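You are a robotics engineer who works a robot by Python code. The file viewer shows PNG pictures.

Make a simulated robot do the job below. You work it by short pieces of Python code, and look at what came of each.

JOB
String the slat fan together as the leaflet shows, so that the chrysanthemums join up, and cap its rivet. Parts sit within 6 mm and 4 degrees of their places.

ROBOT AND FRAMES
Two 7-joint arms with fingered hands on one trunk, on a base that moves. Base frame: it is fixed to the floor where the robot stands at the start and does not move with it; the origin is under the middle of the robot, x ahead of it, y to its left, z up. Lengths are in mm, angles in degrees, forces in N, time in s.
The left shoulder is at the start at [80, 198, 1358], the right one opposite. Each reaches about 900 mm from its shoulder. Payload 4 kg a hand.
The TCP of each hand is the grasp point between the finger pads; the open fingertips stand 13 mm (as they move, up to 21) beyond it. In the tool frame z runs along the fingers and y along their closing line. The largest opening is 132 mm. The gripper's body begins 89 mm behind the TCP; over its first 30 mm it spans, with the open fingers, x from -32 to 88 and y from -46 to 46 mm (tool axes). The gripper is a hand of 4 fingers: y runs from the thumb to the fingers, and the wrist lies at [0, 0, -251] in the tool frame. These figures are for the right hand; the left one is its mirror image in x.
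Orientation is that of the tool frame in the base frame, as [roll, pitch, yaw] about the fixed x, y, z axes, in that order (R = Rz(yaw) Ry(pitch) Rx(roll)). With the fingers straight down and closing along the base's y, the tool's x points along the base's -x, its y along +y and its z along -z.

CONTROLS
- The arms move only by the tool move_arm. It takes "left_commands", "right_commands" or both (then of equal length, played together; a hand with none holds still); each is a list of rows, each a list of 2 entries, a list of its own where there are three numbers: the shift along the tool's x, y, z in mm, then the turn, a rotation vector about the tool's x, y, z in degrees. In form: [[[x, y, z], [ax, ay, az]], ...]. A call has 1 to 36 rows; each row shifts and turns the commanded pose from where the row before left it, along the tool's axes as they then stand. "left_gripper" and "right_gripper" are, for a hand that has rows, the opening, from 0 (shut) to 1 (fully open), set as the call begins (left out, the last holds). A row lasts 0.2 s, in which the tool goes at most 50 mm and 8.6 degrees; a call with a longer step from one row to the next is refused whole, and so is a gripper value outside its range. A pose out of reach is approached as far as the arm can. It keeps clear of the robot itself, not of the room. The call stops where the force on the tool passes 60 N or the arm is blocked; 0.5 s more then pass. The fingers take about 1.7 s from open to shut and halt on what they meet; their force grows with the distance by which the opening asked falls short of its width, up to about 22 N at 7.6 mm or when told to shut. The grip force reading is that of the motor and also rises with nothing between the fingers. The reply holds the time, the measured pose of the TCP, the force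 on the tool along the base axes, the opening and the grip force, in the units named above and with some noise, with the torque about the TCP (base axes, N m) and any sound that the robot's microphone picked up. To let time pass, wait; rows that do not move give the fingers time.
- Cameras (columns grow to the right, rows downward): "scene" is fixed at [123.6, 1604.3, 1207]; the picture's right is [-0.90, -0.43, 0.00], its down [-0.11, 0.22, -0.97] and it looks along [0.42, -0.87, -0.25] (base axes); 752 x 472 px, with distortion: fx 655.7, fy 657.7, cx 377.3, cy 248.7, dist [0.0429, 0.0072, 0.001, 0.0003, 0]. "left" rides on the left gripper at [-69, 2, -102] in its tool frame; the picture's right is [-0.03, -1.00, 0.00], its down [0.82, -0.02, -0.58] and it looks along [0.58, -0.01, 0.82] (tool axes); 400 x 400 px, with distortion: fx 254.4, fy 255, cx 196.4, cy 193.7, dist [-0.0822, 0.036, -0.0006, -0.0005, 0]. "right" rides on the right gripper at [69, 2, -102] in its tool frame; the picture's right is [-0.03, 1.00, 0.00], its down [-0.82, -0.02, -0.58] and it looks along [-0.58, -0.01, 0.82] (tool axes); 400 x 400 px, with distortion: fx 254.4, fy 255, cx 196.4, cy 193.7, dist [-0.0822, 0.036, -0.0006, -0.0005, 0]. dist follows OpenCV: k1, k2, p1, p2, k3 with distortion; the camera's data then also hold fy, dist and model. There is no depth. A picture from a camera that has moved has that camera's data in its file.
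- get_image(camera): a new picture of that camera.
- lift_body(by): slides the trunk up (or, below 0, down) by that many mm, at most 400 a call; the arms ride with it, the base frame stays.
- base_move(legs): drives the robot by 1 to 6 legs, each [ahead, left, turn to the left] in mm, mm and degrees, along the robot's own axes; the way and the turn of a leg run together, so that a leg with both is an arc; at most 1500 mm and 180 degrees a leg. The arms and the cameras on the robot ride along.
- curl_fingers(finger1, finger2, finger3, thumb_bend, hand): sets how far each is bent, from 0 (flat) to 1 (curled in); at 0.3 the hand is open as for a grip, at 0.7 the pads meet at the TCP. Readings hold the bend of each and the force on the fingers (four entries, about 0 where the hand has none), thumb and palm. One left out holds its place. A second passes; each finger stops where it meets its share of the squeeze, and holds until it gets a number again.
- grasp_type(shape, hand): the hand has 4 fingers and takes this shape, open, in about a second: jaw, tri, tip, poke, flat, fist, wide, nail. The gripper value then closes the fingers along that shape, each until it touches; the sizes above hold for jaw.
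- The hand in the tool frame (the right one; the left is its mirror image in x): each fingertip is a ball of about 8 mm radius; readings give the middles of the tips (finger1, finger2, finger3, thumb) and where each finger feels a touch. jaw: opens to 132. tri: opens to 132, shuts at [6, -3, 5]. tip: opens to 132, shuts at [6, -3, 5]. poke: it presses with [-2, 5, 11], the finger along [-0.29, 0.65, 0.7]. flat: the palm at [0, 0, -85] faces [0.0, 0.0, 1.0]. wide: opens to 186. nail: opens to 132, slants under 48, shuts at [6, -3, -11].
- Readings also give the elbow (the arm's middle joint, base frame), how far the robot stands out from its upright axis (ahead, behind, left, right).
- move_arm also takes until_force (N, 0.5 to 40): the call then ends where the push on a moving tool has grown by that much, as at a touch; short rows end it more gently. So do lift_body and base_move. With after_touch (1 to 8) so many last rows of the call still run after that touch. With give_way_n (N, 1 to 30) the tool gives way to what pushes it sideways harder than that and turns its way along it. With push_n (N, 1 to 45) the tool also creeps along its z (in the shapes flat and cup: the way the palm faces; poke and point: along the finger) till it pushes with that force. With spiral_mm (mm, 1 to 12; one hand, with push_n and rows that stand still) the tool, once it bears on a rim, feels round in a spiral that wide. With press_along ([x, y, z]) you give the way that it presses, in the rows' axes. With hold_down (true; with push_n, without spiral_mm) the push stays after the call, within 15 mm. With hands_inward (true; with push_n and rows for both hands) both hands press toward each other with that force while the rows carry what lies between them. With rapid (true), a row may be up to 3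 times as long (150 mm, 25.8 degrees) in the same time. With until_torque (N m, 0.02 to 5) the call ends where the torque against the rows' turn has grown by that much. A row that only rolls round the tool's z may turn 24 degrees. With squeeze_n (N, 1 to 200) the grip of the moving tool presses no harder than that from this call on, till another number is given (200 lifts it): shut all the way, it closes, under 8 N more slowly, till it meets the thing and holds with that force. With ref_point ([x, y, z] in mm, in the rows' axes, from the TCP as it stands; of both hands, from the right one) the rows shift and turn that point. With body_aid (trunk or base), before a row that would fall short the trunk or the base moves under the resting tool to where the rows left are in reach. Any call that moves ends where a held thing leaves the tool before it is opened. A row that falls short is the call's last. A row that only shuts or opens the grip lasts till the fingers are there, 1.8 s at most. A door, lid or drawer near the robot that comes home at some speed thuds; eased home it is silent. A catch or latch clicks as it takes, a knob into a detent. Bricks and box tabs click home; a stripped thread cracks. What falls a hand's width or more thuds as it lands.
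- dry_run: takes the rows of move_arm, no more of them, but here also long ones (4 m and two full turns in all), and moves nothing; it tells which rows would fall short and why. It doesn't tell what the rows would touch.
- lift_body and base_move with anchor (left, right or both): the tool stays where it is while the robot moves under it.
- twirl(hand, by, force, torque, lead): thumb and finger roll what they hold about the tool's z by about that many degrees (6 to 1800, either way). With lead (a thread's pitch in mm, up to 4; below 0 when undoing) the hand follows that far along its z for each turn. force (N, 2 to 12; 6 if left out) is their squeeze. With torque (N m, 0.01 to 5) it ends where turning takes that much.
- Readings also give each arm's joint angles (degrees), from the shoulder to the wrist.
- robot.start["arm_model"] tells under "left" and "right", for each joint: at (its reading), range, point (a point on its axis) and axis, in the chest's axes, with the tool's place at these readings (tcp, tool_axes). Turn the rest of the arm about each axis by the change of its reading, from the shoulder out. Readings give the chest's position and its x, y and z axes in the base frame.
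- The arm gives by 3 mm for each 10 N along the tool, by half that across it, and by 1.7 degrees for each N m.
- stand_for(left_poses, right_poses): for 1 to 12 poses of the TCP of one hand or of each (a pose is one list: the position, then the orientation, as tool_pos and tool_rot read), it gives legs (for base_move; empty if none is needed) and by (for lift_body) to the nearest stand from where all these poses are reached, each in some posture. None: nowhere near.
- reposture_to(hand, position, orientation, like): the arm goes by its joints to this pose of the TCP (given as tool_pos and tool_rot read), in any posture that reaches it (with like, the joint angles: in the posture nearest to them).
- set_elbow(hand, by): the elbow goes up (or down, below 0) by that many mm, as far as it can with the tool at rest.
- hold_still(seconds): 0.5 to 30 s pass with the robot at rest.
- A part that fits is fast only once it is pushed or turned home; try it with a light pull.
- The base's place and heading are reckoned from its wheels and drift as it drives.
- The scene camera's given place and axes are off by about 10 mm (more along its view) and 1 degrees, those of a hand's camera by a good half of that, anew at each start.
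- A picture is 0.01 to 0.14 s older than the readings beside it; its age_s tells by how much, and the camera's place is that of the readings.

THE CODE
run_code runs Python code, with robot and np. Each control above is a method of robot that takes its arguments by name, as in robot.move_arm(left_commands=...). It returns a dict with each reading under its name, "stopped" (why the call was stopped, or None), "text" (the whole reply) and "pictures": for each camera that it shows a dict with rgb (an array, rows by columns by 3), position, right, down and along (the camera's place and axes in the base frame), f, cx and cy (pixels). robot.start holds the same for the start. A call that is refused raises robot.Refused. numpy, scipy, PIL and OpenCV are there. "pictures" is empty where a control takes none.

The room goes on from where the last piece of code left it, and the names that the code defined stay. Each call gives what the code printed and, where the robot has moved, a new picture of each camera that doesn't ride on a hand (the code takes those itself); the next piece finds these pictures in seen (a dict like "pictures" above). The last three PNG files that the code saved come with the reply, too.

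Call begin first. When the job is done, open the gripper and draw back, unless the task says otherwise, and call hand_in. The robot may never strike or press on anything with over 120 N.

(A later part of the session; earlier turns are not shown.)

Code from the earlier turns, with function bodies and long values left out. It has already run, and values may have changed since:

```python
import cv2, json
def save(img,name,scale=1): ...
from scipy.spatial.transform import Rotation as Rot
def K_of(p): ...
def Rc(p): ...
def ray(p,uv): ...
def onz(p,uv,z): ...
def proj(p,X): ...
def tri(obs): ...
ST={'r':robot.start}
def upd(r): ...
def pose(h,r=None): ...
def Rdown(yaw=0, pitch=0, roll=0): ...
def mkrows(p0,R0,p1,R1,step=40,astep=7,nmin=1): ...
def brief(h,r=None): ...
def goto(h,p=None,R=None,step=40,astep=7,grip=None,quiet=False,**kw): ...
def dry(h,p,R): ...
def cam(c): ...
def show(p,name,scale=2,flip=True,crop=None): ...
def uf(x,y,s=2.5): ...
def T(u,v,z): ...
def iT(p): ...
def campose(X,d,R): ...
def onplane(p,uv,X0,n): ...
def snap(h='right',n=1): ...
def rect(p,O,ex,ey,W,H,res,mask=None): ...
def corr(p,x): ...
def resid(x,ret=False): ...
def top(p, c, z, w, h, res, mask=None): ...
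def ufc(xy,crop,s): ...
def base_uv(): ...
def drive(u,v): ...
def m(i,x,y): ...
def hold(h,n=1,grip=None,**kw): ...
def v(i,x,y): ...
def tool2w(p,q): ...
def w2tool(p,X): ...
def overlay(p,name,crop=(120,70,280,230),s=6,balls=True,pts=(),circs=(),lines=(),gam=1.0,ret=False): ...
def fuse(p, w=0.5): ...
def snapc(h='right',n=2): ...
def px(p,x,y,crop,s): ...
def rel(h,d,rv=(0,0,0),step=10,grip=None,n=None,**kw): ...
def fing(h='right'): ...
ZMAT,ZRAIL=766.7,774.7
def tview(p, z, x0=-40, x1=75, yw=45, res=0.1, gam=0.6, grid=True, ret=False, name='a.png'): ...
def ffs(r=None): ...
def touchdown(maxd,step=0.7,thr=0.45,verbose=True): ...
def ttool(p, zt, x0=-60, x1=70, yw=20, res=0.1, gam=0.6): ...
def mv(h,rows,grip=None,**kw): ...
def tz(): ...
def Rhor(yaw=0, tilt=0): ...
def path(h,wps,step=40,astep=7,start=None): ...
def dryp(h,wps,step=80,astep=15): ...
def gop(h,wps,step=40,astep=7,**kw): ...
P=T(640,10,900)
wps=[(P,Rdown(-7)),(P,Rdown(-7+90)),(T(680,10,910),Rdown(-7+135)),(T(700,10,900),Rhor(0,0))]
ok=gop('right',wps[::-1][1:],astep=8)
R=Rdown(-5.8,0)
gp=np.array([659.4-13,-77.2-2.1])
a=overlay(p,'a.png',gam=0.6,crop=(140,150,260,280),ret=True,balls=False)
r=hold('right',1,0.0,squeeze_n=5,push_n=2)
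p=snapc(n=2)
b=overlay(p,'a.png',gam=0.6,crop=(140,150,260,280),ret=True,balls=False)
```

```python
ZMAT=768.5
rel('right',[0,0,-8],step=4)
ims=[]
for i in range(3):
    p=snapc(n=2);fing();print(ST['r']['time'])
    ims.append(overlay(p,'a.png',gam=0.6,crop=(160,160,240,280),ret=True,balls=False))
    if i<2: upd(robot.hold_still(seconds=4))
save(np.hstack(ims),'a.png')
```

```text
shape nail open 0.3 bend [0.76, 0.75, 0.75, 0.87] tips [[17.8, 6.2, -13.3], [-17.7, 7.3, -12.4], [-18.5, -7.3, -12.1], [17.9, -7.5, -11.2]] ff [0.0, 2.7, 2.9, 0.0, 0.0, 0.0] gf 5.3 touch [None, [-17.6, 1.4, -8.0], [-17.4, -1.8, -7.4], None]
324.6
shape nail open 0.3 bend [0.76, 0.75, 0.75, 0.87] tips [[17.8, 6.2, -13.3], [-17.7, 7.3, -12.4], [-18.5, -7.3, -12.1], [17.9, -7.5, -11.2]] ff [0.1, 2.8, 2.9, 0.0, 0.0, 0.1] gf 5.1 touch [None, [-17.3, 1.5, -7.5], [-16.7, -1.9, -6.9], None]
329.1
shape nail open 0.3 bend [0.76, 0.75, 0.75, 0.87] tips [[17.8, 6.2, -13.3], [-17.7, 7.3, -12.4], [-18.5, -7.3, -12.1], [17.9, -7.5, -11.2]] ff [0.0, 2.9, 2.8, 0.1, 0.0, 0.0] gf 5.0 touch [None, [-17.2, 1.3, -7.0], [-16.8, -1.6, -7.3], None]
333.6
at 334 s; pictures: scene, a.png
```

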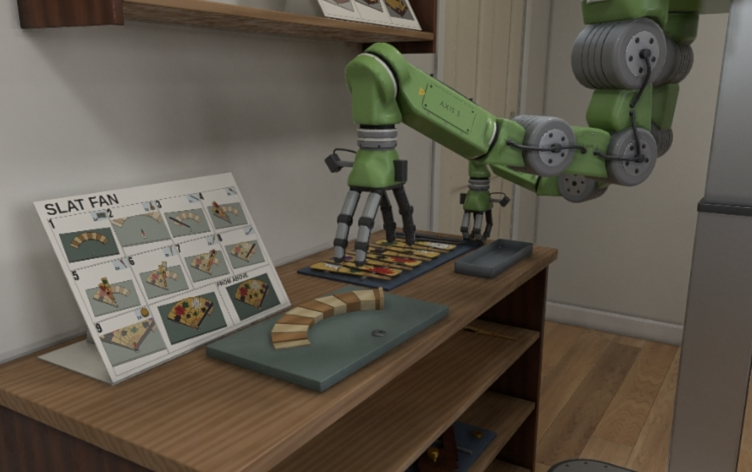

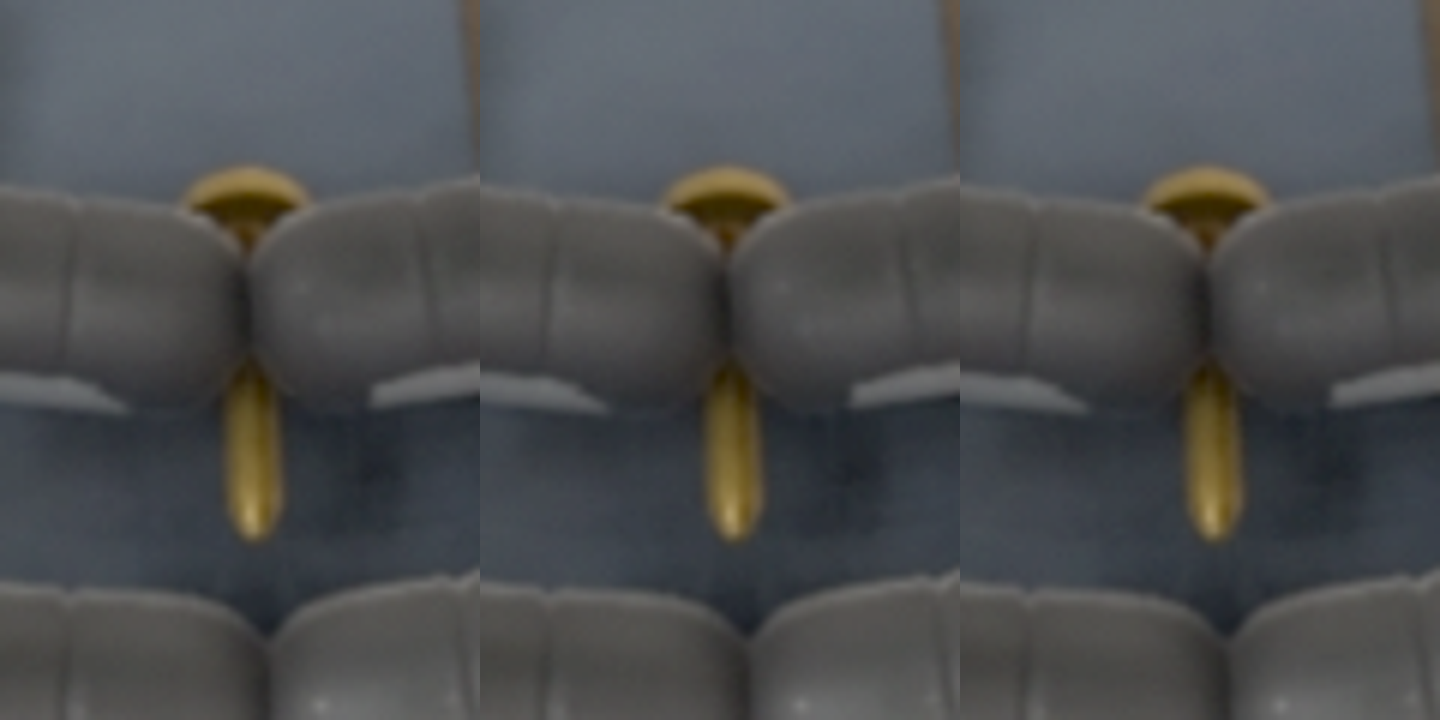

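```python
rel('right',[0,0,-40],step=10)
wps=[(T(640,-30,880),Rdown(-7)),(P,Rdown(-7+90)),(T(680,10,910),Rdown(-7+135)),(T(700,10,890),Rhor(0,0))]
t=dryp('right',wps);print(t)
if t.startswith('every'):
    ok=gop('right',wps,astep=7,step=30);fing()
    p=snapc(n=2);a=overlay(p,'a.png',gam=0.6,crop=(160,160,240,280),ret=True,balls=False)
    if ok and ffs().max()>1:
        drive(-125,877);fing()
        p=snapc(n=2);print(iT(p['tp']))
        save(p['rgb'],'b.png',2.5)
    save(a,'a.png')
```

```text
every row is in reach
shape nail open 0.0 bend [0.76, 0.76, 0.76, 0.87] tips [[17.8, 6.2, -13.3], [-18.2, 6.2, -12.4], [-18.1, -6.2, -11.6], [17.9, -7.5, -11.2]] ff [0.1, 2.6, 2.3, 0.1, 0.0, 0.0] gf 5.0 touch [None, [-17.8, 1.3, -6.5], [-18.5, -0.9, -5.4], None]
base [-115.07  866.64   -0.6 ] None
shape nail open 0.0 bend [0.76, 0.76, 0.76, 0.87] tips [[17.8, 6.2, -13.3], [-18.2, 6.2, -12.4], [-18.1, -6.2, -11.6], [17.9, -7.5, -11.2]] ff [0.0, 2.7, 2.3, 0.1, 0.0, 0.1] gf 4.8 touch [None, [-19.0, 1.4, -6.3], [-17.8, -1.7, -5.9], None]
[478.67 659.42 890.37]
at 349 s; pictures: scene, b.png, a.png
```

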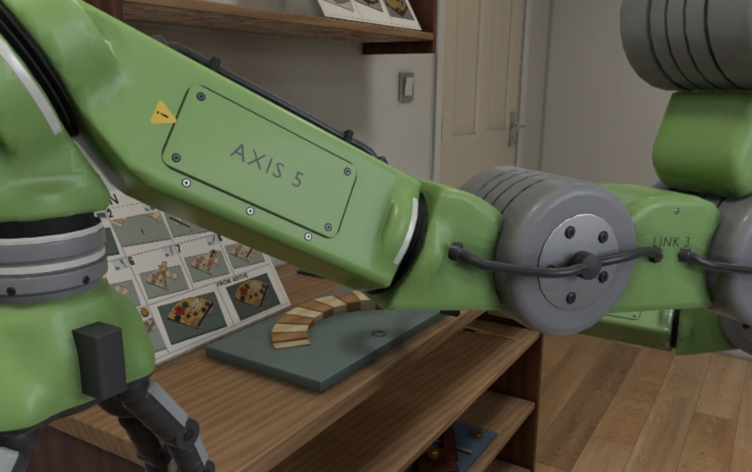

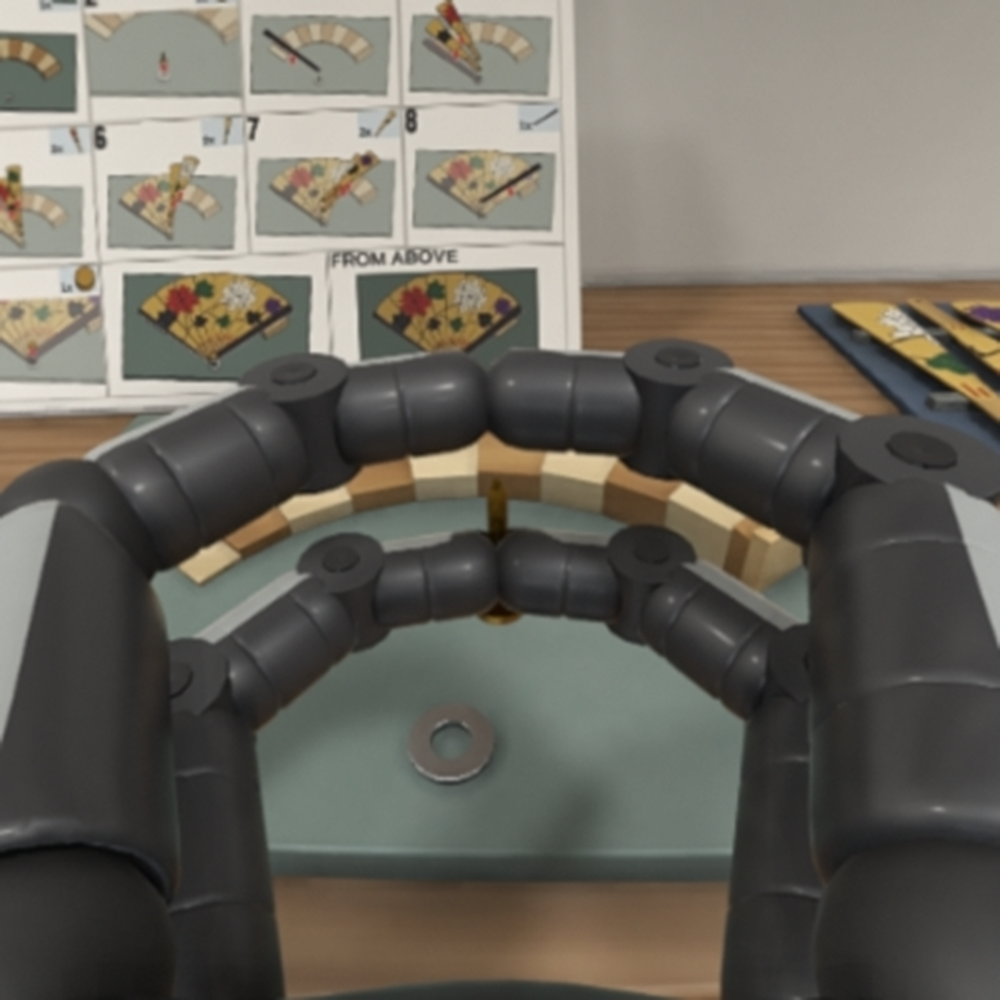

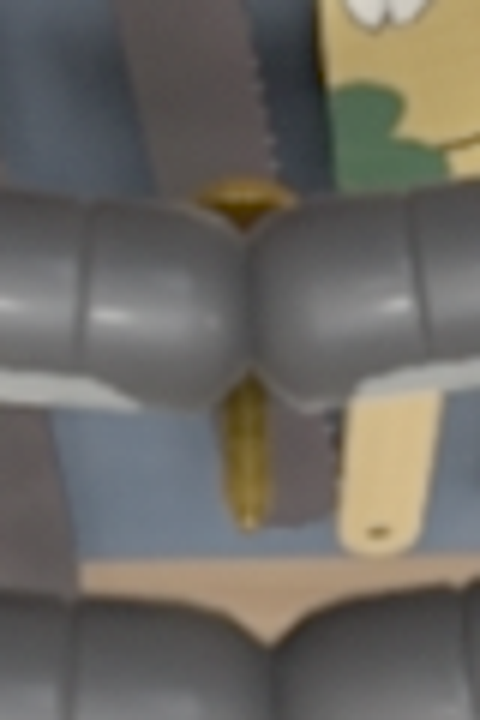

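```python
def ringfit(p,X0,z=782.0,R0=13.0,verbose=True):
    # fit the socket ring's outer edge in a top view; returns centre
    res=0.2;c=np.array([X0[0],X0[1],z]);im=top(p,c,z,44,44,res).astype(float)
    return im
Xs=onz(p,(451/2.5-0.5,742/2.5-0.5),782.3);print(iT(Xs))
HEAD=np.array([-34.5,-0.5,-4.6])
R=Rhor(0,0)
tgt=Xs+[0,0,8]-R.apply(HEAD);print(iT(tgt))
goto('right',tgt+[0,0,25],R,step=20,quiet=True);goto('right',tgt,R,step=10)
p=snapc(n=2);fing();print(iT(tool2w(p,HEAD)),ST['r']['right_joint angles'])
def overlay_raw(p,**k):
    return overlay(p,'x',ret=True,**k)[::-1,::-1]
save(overlay_raw(p,crop=(150,170,250,300),s=8,balls=False,gam=0.7,circs=[(Xs,13),(Xs,6.5),(tool2w(p,HEAD),6)]),'a.png')
```

```text
[487.29 675.07 782.3 ]
[491.89 674.57 824.8 ]
  NOTE: right hand out of reach, approached as far as the arm can: row 1 (row 1: joint 5 at its end (1 is at the shoulder); short by 9.0 mm and 2.0 degrees)
right pos [571.3 608.8 849.8] rot [-165.7  -89.6  -19.7] F [ 0.6 -0.3 -0.1] open 0.0 gf 5.6 stop None t 352.1
shape nail open 0.0 bend [0.76, 0.76, 0.76, 0.87] tips [[17.8, 6.2, -13.3], [-18.2, 6.2, -12.4], [-18.1, -6.2, -11.6], [17.9, -7.5, -11.2]] ff [0.0, 3.0, 2.6, 0.1, 0.1, 0.0] gf 5.5 touch [None, [-18.0, 1.0, -5.5], [-17.7, -0.4, -5.6], None]
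[487.83 674.41 815.67] [-0.7, -12.5, 3.7, 93.9, 165.0, -5.6, -72.1]
at 353 s; pictures: scene, a.png
```

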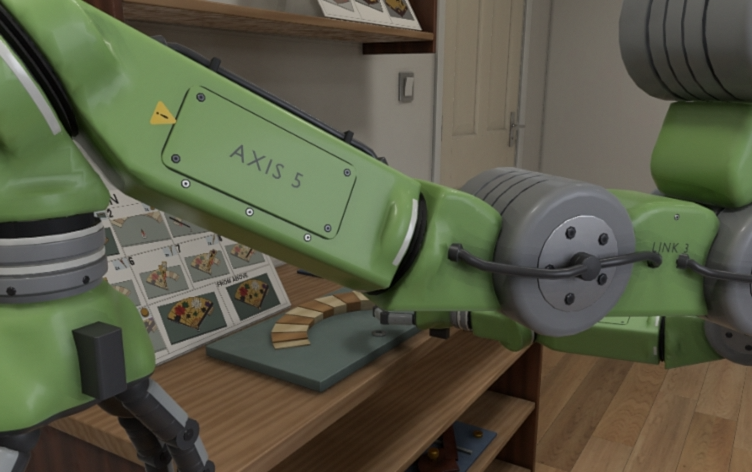

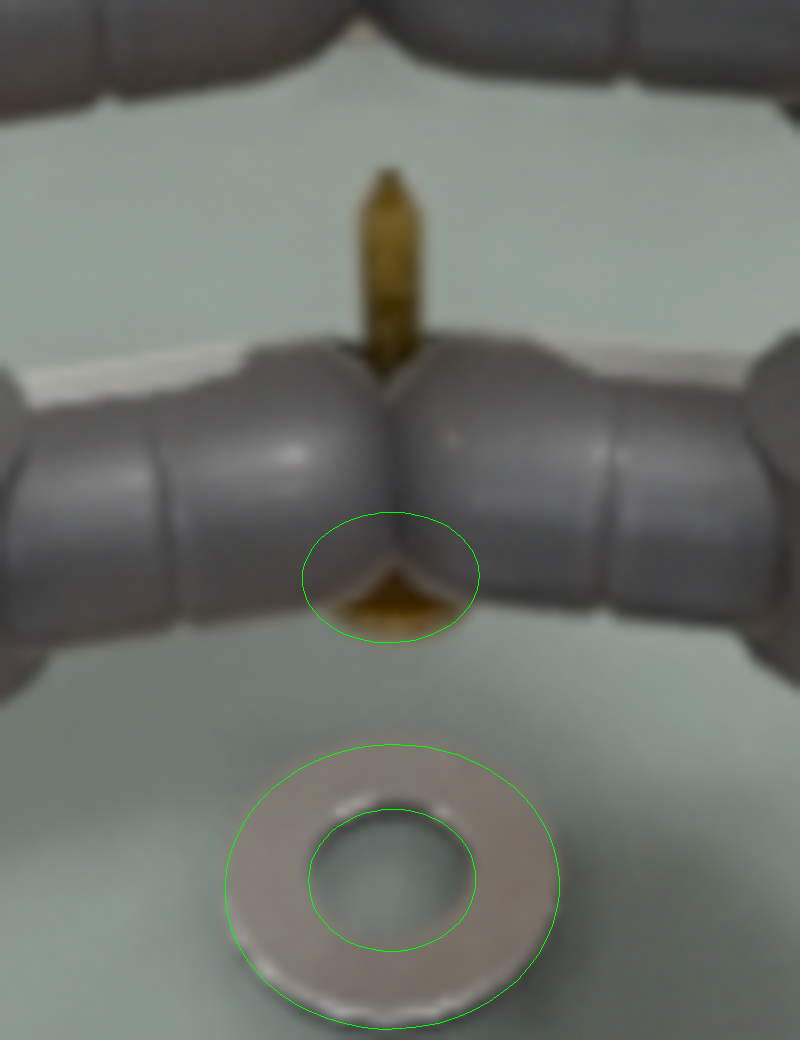

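```python
Xs=Xs+T(0.8,0.2,0)
r=upd(robot.lift_body(by=-28)); print(r['stopped'])
p=snapc(n=2);fing();print(iT(tool2w(p,HEAD)),iT(Xs),ST['r']['right_joint angles'],ST['r']['time'])
save(overlay_raw(p,crop=(150,170,250,300),s=8,balls=False,gam=0.7,circs=[(Xs,13),(Xs,6.5),(tool2w(p,HEAD),6)]),'a.png')
```

```text
None
shape nail open 0.0 bend [0.76, 0.76, 0.76, 0.87] tips [[17.8, 6.2, -13.3], [-18.2, 6.2, -12.4], [-18.1, -6.2, -11.6], [17.9, -7.5, -11.2]] ff [0.1, 2.9, 2.6, 0.0, 0.0, 0.0] gf 4.5 touch [None, [-18.2, 1.3, -6.2], [-17.6, -0.9, -5.6], None]
[488.53 673.66 787.87] [488.09 675.27 782.3 ] [-0.7, -12.2, 3.2, 93.8, 165.0, -5.8, -72.0] 354.2
at 354 s; pictures: scene, a.png
```

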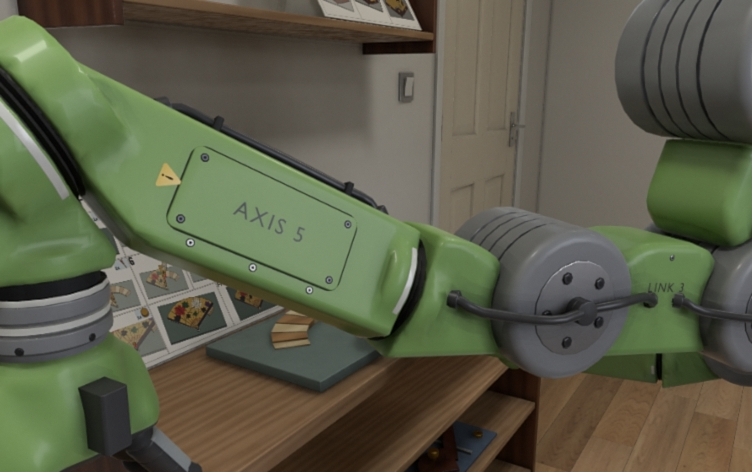

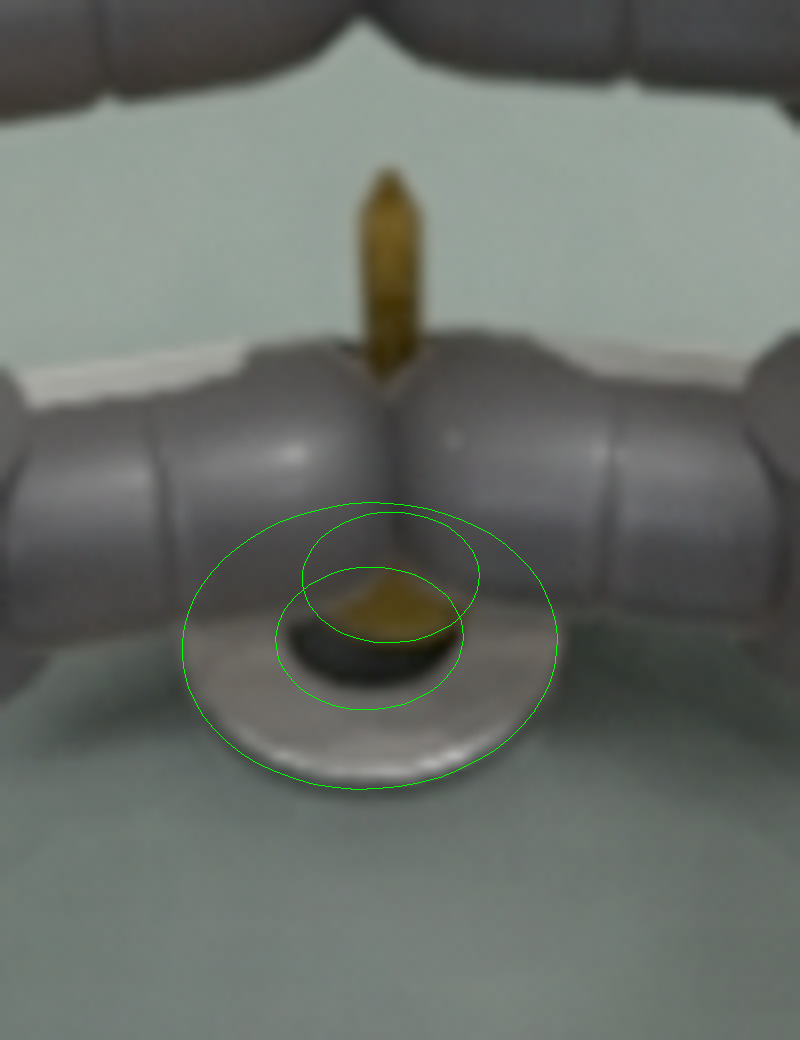

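```python
rel('right',[0,-1.6,0.6])
ims=[]
def rv():
    p=snapc(n=2);print(iT(tool2w(p,HEAD)),ffs(),ST['r']['right_mean force'],ST['r']['right_joint angles'][4:],ST['r']['time'])
    im=overlay_raw(p,crop=(165,180,230,280),s=8,balls=False,gam=0.6).copy()
    for y in range(0,800,40): cv2.line(im,(0,y),(15,y),(255,0,0),1)
    ims.append(im);return p
rv()
r=upd(robot.lift_body(by=-2));p=rv()
save(np.hstack(ims),'a.png')
```

```text
[487.66 674.55 788.05] [0.  3.  2.5 0.  0.  0. ] [0.12, 0.15, 0.04] [165.0, -5.6, -72.1] 355.1
[487.97 674.38 786.22] [0.1 2.9 2.7 0.1 0.  0.1] [-0.19, -0.36, -0.16] [165.0, -6.0, -72.0] 356.4
at 356 s; pictures: scene, a.png
```

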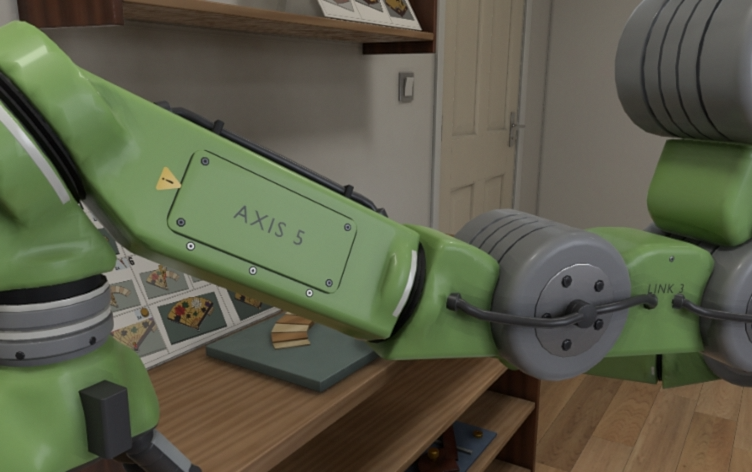

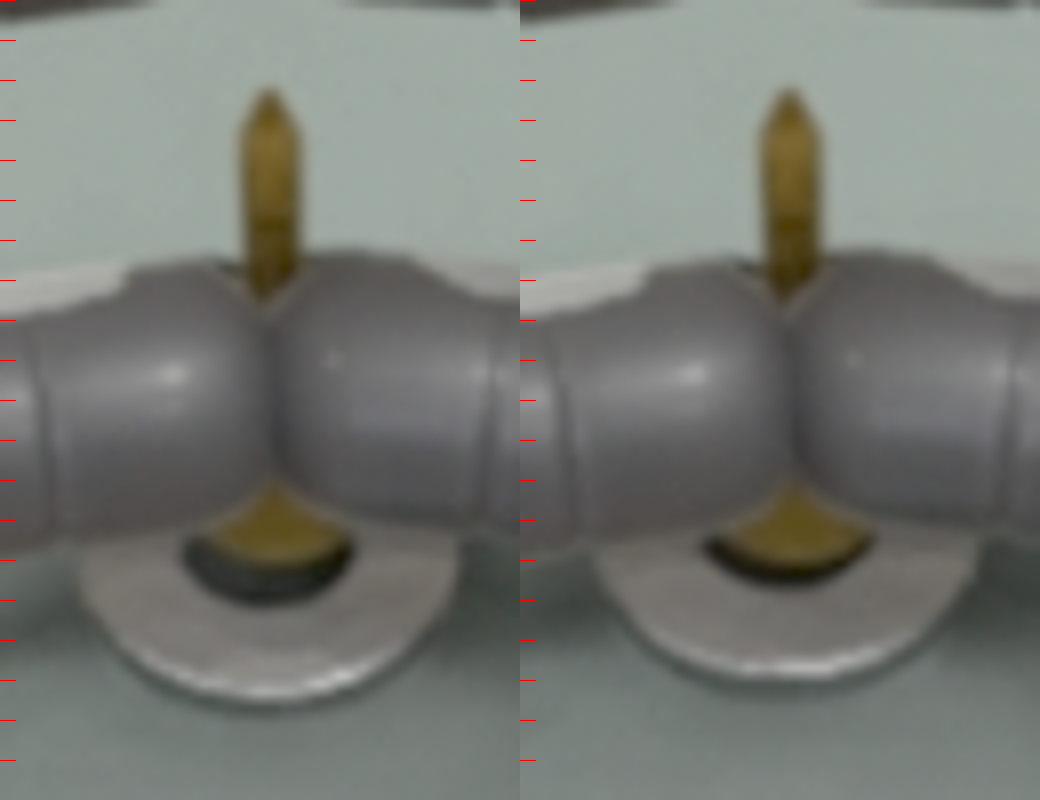

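```python
ims=[]
rel('right',[0,-0.5,-0.3])
for i in range(3):
    r=upd(robot.lift_body(by=-1.0));p=rv()
save(np.hstack(ims),'a.png')
```

```text
[488.29 675.   785.08] [0.1 3.  2.6 0.  0.  0. ] [0.05, 0.19, -0.17] [165.0, -5.3, -72.3] 358.0
[487.69 674.88 783.74] [0.  3.1 2.5 0.1 0.  0. ] [-0.06, -0.13, 0.19] [165.0, -5.4, -72.2] 359.2
[488.37 674.48 783.9 ] [0.  3.  2.6 0.1 0.1 0. ] [0.42, 0.1, -0.35] [165.0, -5.6, -72.1] 360.4
at 360 s; pictures: scene, a.png
```

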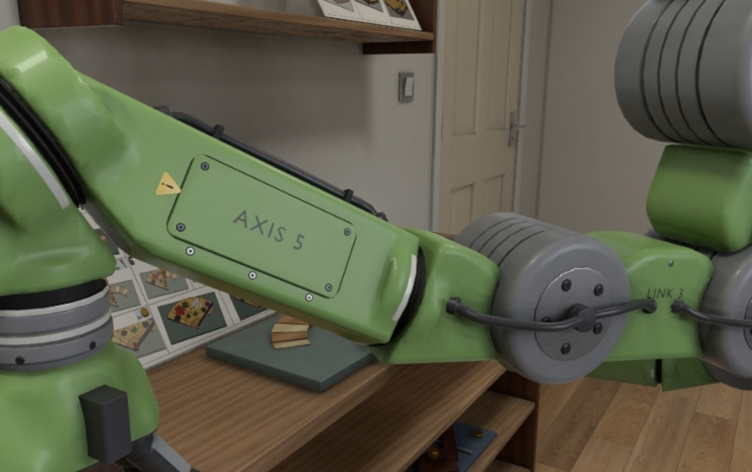

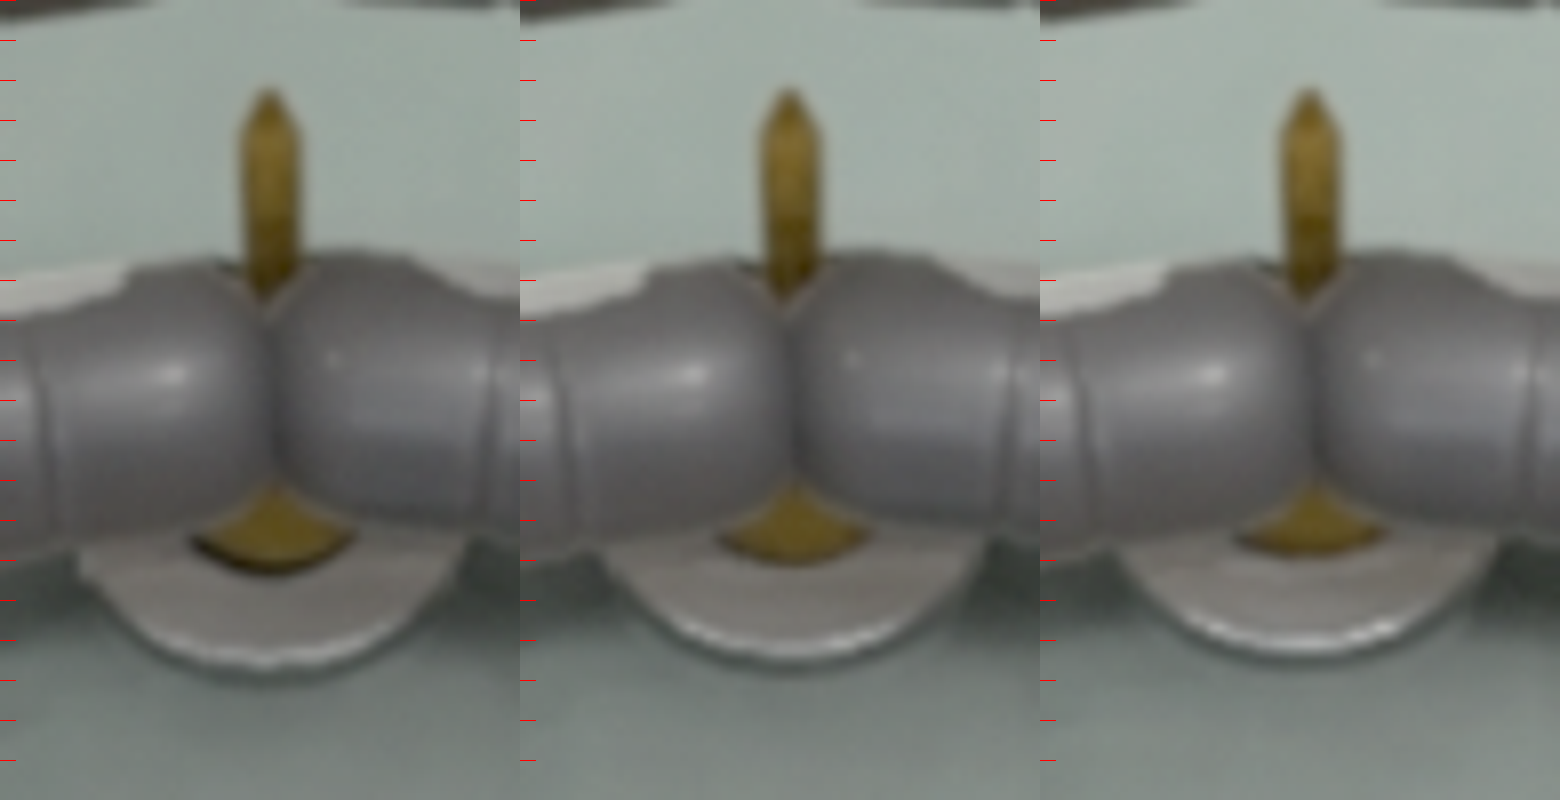

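```python
ims=[]
for i in range(3):
    r=upd(robot.lift_body(by=-1.0));p=rv()
    if r['right_wrist_force'][2]>3: break
save(np.hstack(ims),'a.png')
print(r['text'][-700:])
```

```text
[487.76 674.87 782.34] [0.1 2.7 2.7 0.  0.  0. ] [0.02, 0.11, 0.5] [165.0, -5.8, -72.0] 361.7
[487.84 675.17 782.15] [0.  2.7 2.8 0.  0.  0.1] [-0.08, -0.05, 1.28] [165.0, -5.2, -72.3] 362.8
[487.83 675.31 781.96] [0.1 4.3 3.1 0.  0.  0. ] [-0.24, -0.86, 2.41] [164.9, -5.3, -72.2] 363.9
01, 0.04, 0.02]
right_opening: 0.0
right_gripper_force: 5.1
right_shape: nail
right_bend: [0.76, 0.76, 0.76, 0.87]
right_finger forces: [0.0, 4.0, 2.9, 0.1, 0.1, 0.0]
right_fingertips: [[17.8, 6.2, -13.3], [-18.2, 6.2, -12.4], [-18.1, -6.2, -11.6], [17.9, -7.5, -11.2]]
right_touch: [-, [-17.0, 0.9, -5.9], [-16.8, -1.2, -6.7], -]
right_joint angles: [-0.9, -9.8, -1.6, 96.7, 164.9, -5.4, -72.2]
right_elbow: [20.9, 671.8, 879.8]
trunk travel left (down, up): [-623.0, 217.0]
robot x, y, heading: [-8.6, 874.2, -7.7]
stands out: [605.0, 275.0, 645.0, 275.0]
chest position: [-5.1, 872.5, 1216.2]
chest axes: [[0.9913, -0.1314, -0.001], [0.1314, 0.9913, -0.001], [0.0011, 0.0009, 1.0]]
stops so far: 1
at 364 s; pictures: scene, a.png
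```

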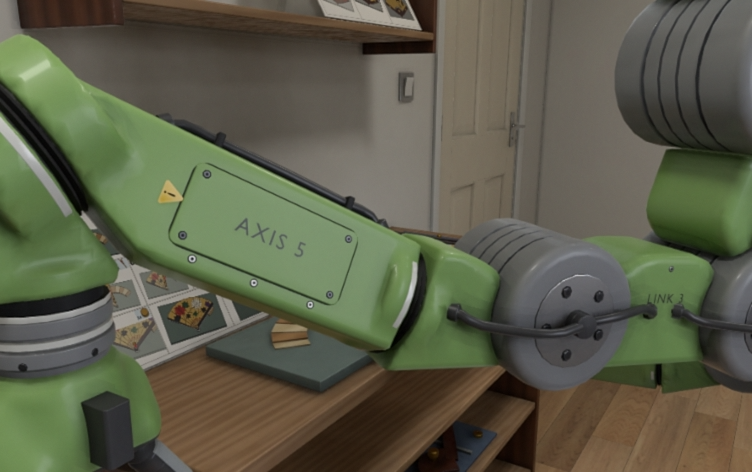

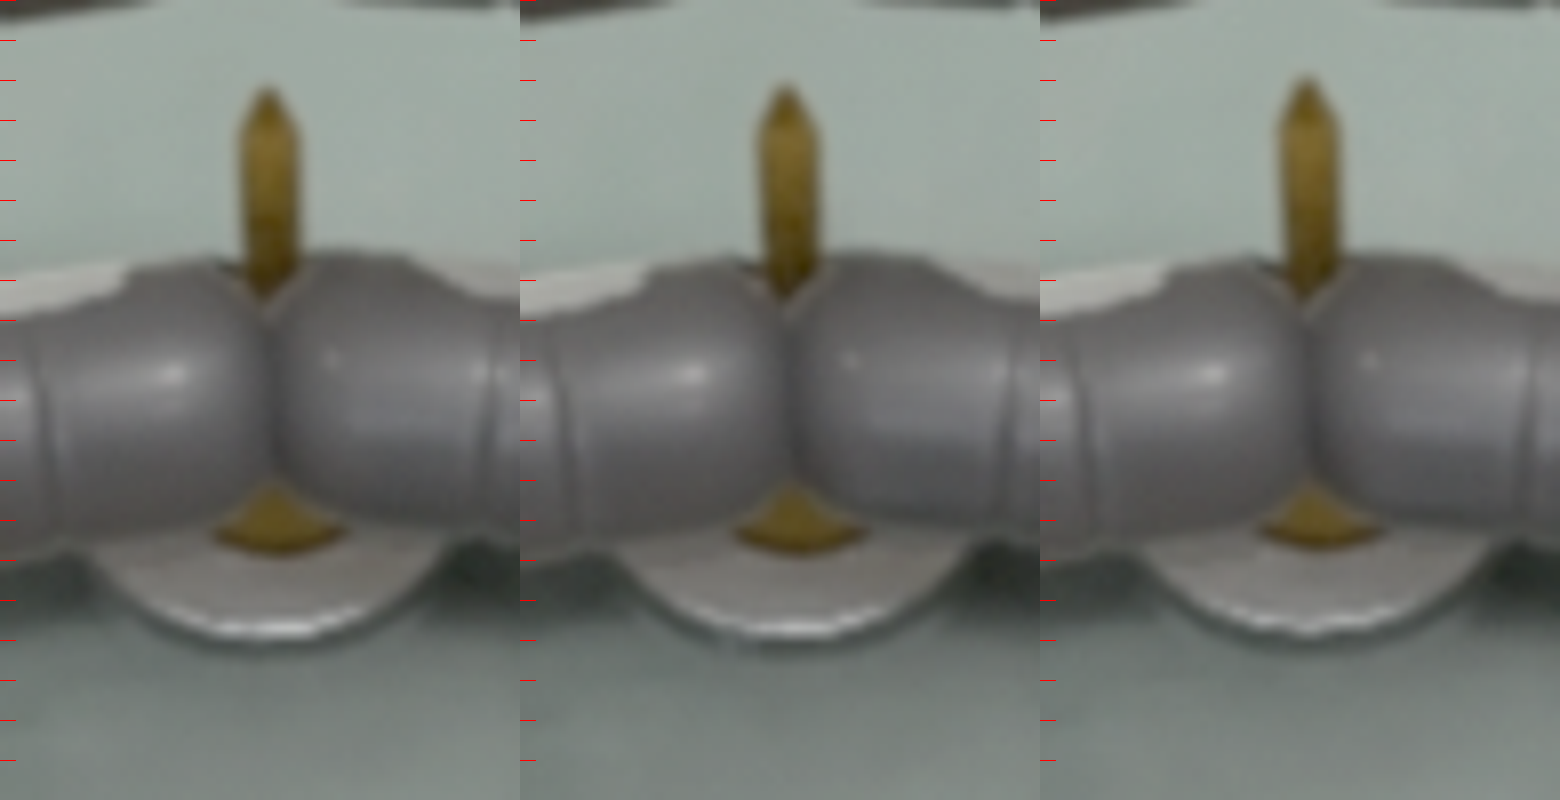

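```python
ims=[]
r=upd(robot.lift_body(by=1.3));p=rv()
hold('right',1,26/132); upd(robot.hold_still(seconds=0.7)); p=rv()
r=upd(robot.lift_body(by=40));p=snapc(n=3);PH1=p
save(np.hstack(ims),'a.png')
save(overlay_raw(p,crop=(150,200,250,320),s=8,balls=False,gam=0.7),'b.png')
```

```text
[487.6  674.99 781.88] [0.1 2.8 3.1 0.  0.  0. ] [0.17, -0.59, 2.22] [164.9, -5.2, -72.2] 365.2
[487.55 675.01 781.78] [0.1 0.  0.1 0.  0.  0.1] [-0.04, 0.04, -0.39] [165.0, -5.2, -72.3] 367.6
at 369 s; pictures: scene, a.png, b.png
```

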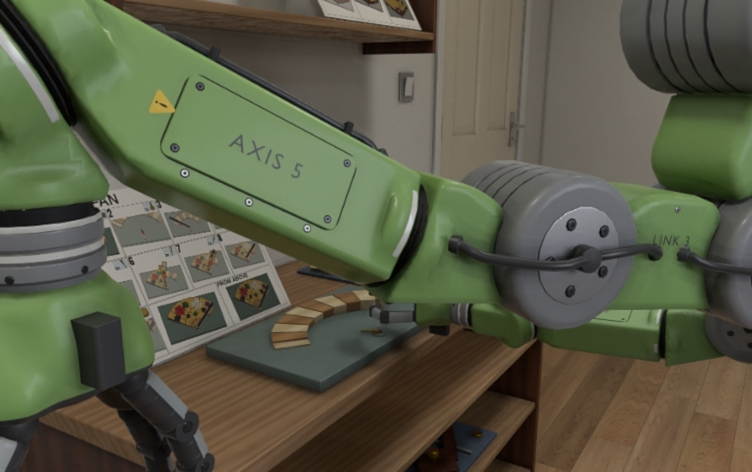

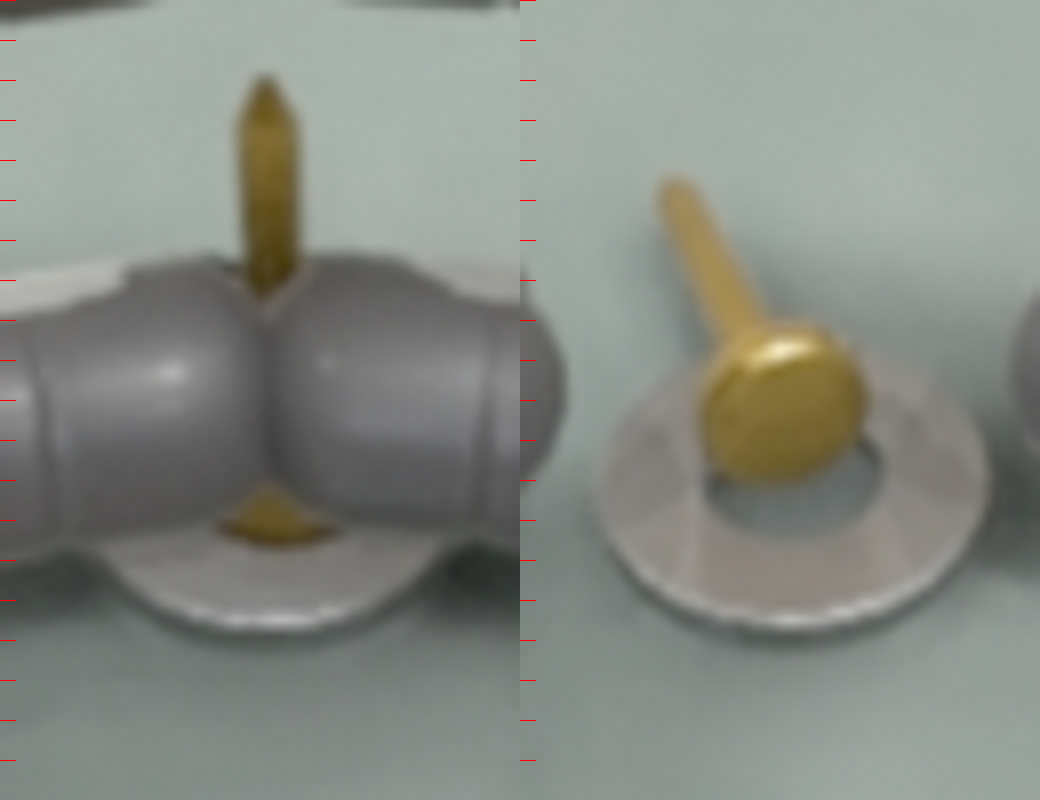

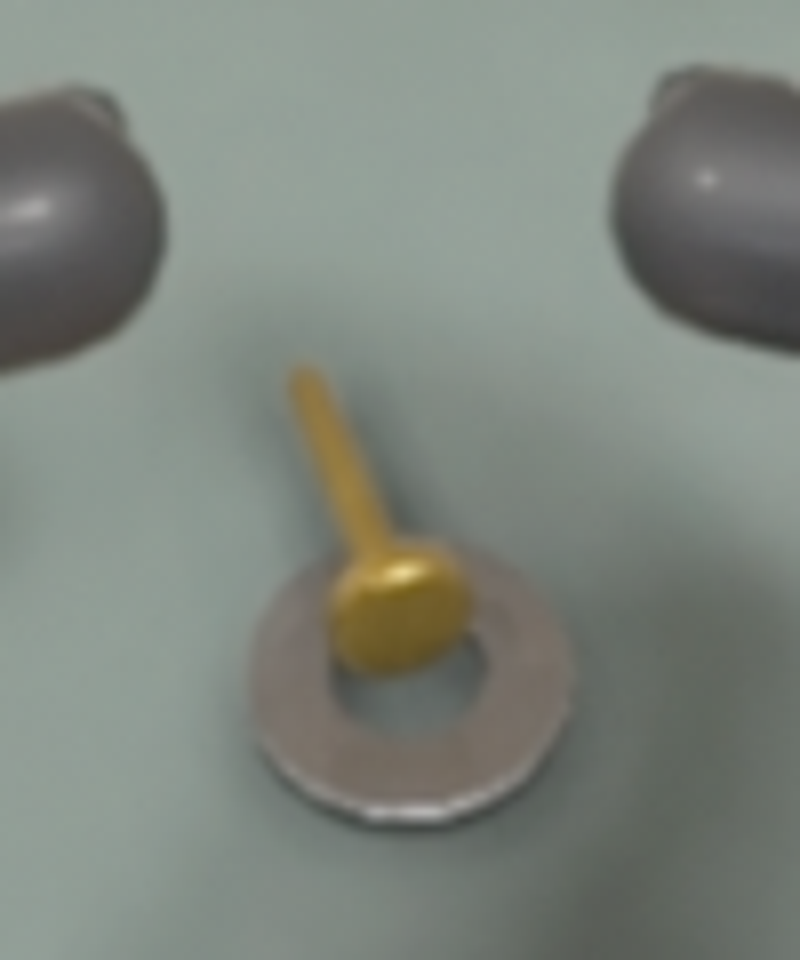

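```python
r=upd(robot.lift_body(by=45));print(iT(pose('right')[0]),r['chest position'])
p0=iT(pose('right')[0])
for wps in ([(T(p0[0],p0[1],935),Rhor(0,0)),(T(p0[0]-20,p0[1],930),Rdown(128))],[(T(p0[0]-20,p0[1],930),Rdown(128))],[(T(p0[0]-20,p0[1],930),Rdown(100))]):
    t=dryp('right',wps);print(t)
    if t.startswith('every'):
        ok=gop('right',wps); print(ok,ST['r']['right_joint angles']); break
```

```text
[492.89 674.39 900.7 ] [-4.3, 871.5, 1300.0]
every row is in reach
True [-1.4, 21.4, 30.9, 64.5, 110.8, 158.8, -113.7]
at 375 s; pictures: scene
```

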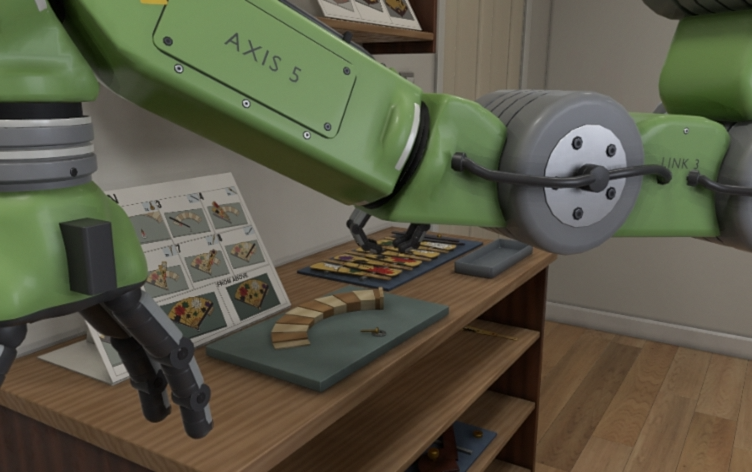

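```python
r=upd(robot.base_move(legs=[[25,-190,0]],anchor='right')); print(r['stopped'],base_uv(),r['right_joint angles'])
wps=[(T(510,680,880),Rdown(160)),(T(515,682,830),Rdown(188))]
t=dryp('right',wps);print(t)
if t.startswith('every'):
    gop('right',wps); p=snapc(n=3);print(ST['r']['right_joint angles'],iT(p['tp']))
    tview(p,784,x0=-60,x1=50,yw=50)
```

```text
None [-91.28 676.12  -0.8 ] [-22.9, 27.7, 22.6, 66.0, 112.4, 156.8, -90.5]
every row is in reach
[-21.6, 39.9, 5.5, 51.8, 139.4, 119.7, -124.6] [513.53 681.46 830.52]
at 383 s; pictures: scene, a.png
```

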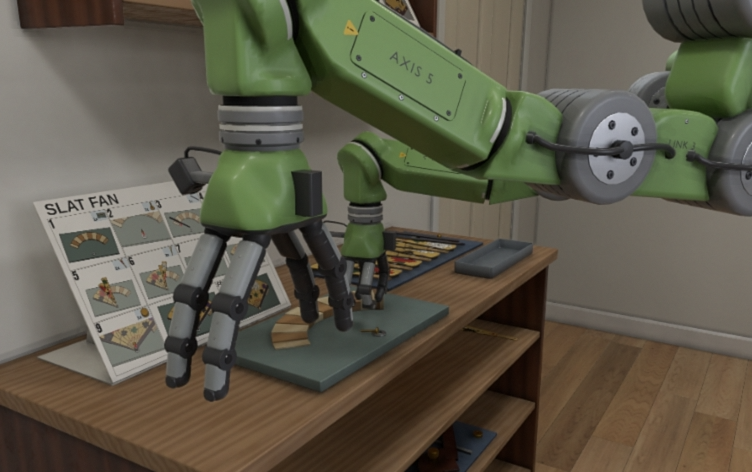

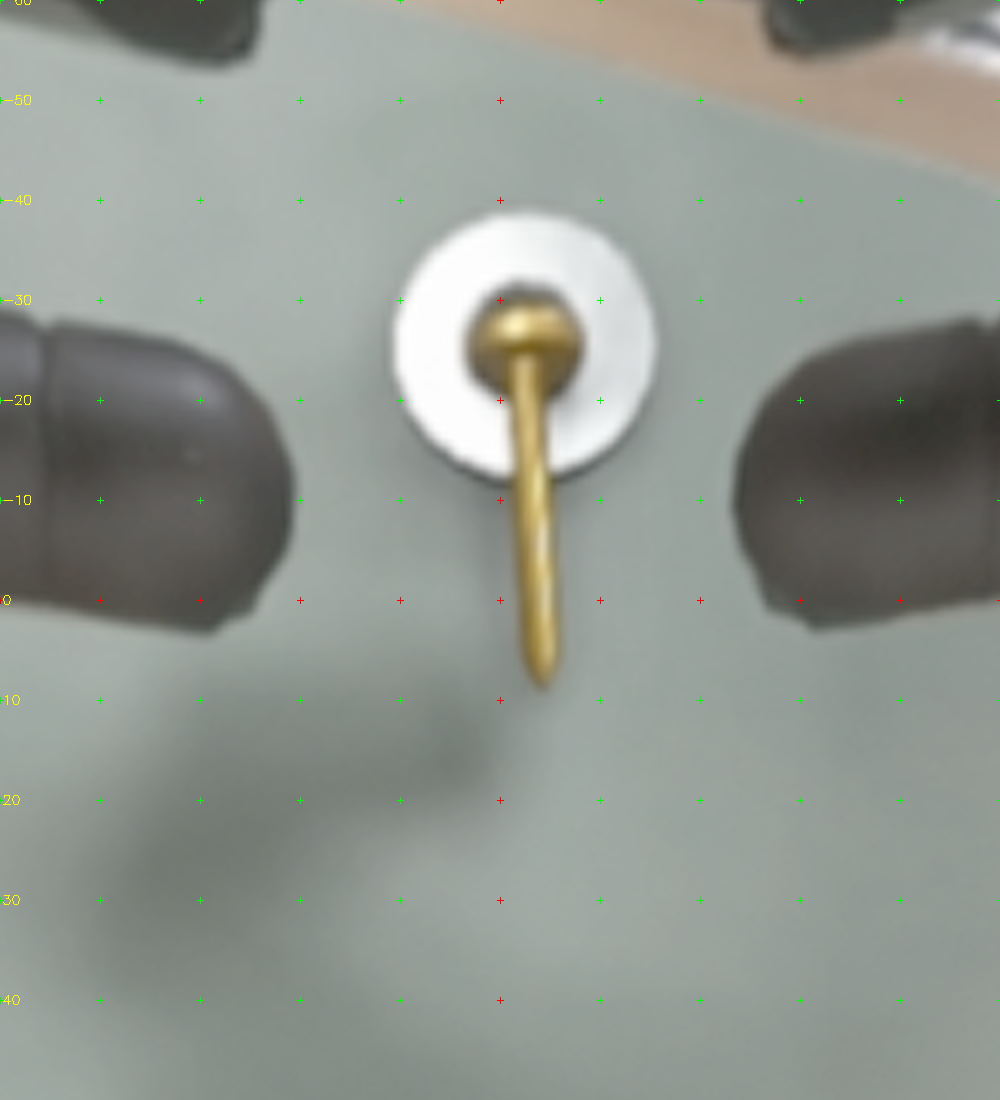

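```python
def hframe(p,z):
    ex=p['tR'].apply([1,0,0]);ex[2]=0;ex/=np.linalg.norm(ex);ey=np.array([ex[1],-ex[0],0])
    a=p['tR'].apply([0,0,1]);o=p['tp']+a*(z-p['tp'][2])/a[2]
    return o,ex,ey
def Rx_along(d):
    d=np.array([d[0],d[1],0.]);d/=np.linalg.norm(d)
    return Rot.from_matrix(np.array([d,[d[1],-d[0],0],[0,0,-1]]).T)
o,ex,ey=hframe(p,784)
g=o-6.5*ex-3.35*ey; d=32.5*ex-1.8*ey
SOCK=o-25.5*ex-2.5*ey;print(iT(SOCK))
R=Rx_along(d); tgt=g-R.apply([-18,-0.6,0]); tgt[2]=797
hold('right',1,12/132); upd(robot.hold_still(seconds=1.2))
goto('right',tgt,R,step=15)
p=snapc(n=3);print(iT(p['tp']))
tview(p,783.5,x0=-55,x1=35,yw=40,res=0.1)
print(dryp('right',[(tgt+[0,0,-21],R),(tgt+[0,0,50],R),(T(492,675,860),Rhor(10,45)),(T(492,675,840),Rhor(0,0)),(T(492,675,812),Rhor(0,0))]))
```

```text
[488.22 677.51 784.  ]
right pos [604.9 619.2 796. ] rot [-179.9    0.2   11.2] F [-0.5 -0.3  0.5] open 11.5 gf 0.0 stop None t 386.1
[524.52 688.03 796.05]
every row is in reach
at 387 s; pictures: scene, a.png
```

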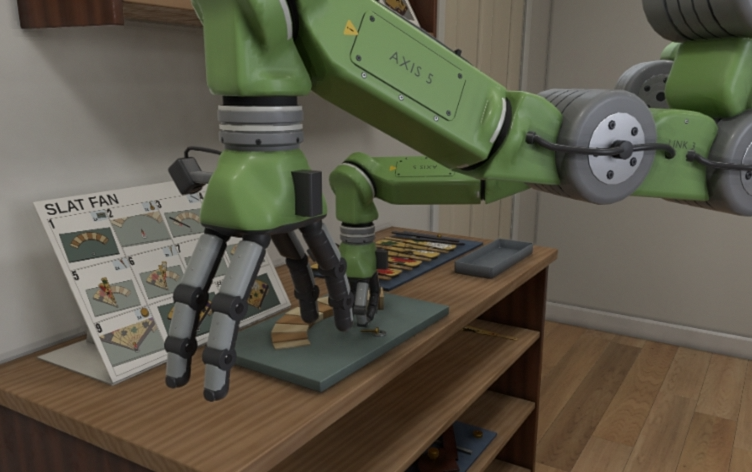

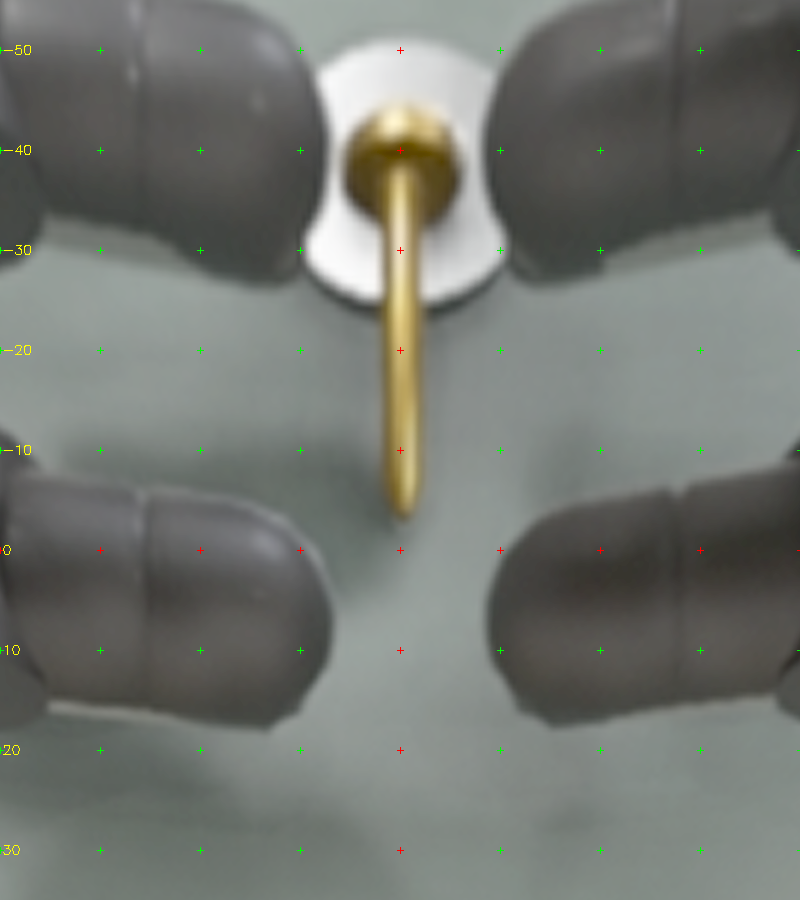

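```python
rel('right',[0,0.3,15.5],step=4)
touchdown(6,thr=0.5)
p=snapc(n=2);print(iT(p['tp']));fing()
a=overlay(p,'a.png',gam=0.6,crop=(160,160,240,280),ret=True,balls=False)
r=hold('right',1,0.0,squeeze_n=4,push_n=2); fing(); brief('right')
p=snapc(n=2)
b=overlay(p,'a.png',gam=0.6,crop=(160,160,240,280),ret=True,balls=False)
rel('right',[0,0,-10],step=4)
p=snapc(n=2);fing()
c=overlay(p,'a.png',gam=0.6,crop=(160,160,240,280),ret=True,balls=False)
save(np.hstack([a,b,c]),'a.png')
```

```text
0 [605.1, 618.2, 779.6] [0.1 0.  0.  0.  0.  0. ] None
1 [603.2, 619.3, 777.6] [0. 0. 0. 0. 0. 0.] None
2 [603.7, 618.9, 777.1] [0.  0.1 0.  0.1 0.  0. ] None
3 [603.6, 619.1, 777.4] [0.  0.  0.  0.1 0.1 0. ] None
4 [602.7, 618.5, 777.0] [0.2 0.1 0.  0.  0.1 0. ] None
5 [602.7, 618.5, 777.1] [0.  0.  0.  0.  0.1 0. ] None
6 [604.6, 617.0, 777.0] [0.4 0.5 1.1 0.  0.3 0.1] [None, [-18.4, 13.0, -2.5], [-18.3, -14.4, -3.8], [17.8, -14.1, -2.8]]
[524.33 685.7  777.03]
shape nail open 12.4 bend [0.72, 0.72, 0.72, 0.57] tips [[17.6, 13.4, -11.0], [-17.6, 13.8, -11.0], [-18.1, -13.3, -11.2], [17.9, -14.6, -10.3]] ff [0.4, 0.3, 0.4, 0.1, 0.7, 0.0] gf 0.0 touch [[18.2, 13.7, -2.8], [-17.6, 14.9, -3.3], [-18.0, -14.5, -3.0], [17.3, -14.5, -3.5]]
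shape nail open 0.5 bend [0.75, 0.74, 0.74, 0.61] tips [[17.7, 6.8, -11.7], [-17.7, 8.2, -11.0], [-18.1, -8.1, -11.3], [18.1, -8.0, -11.6]] ff [0.1, 2.3, 2.7, 0.0, 0.1, 0.0] gf 1.0 touch [None, [-18.5, 3.1, -5.9], [-18.9, -4.5, -6.3], None]
right pos [604.4 616.8 777. ] rot [-179.9    0.1   11.1] F [-1.1  0.   3. ] open 0.5 gf 1.0 stop None t 393.1
shape nail open 0.3 bend [0.76, 0.75, 0.75, 0.87] tips [[18.3, 6.5, -11.8], [-17.6, 7.1, -12.4], [-18.6, -7.7, -11.9], [18.0, -6.4, -11.5]] ff [0.0, 2.6, 2.8, 0.0, 0.1, 0.0] gf 4.5 touch [None, [-17.1, 0.8, -7.3], [-17.4, -0.6, -6.0], None]
at 395 s; pictures: scene, a.png
```

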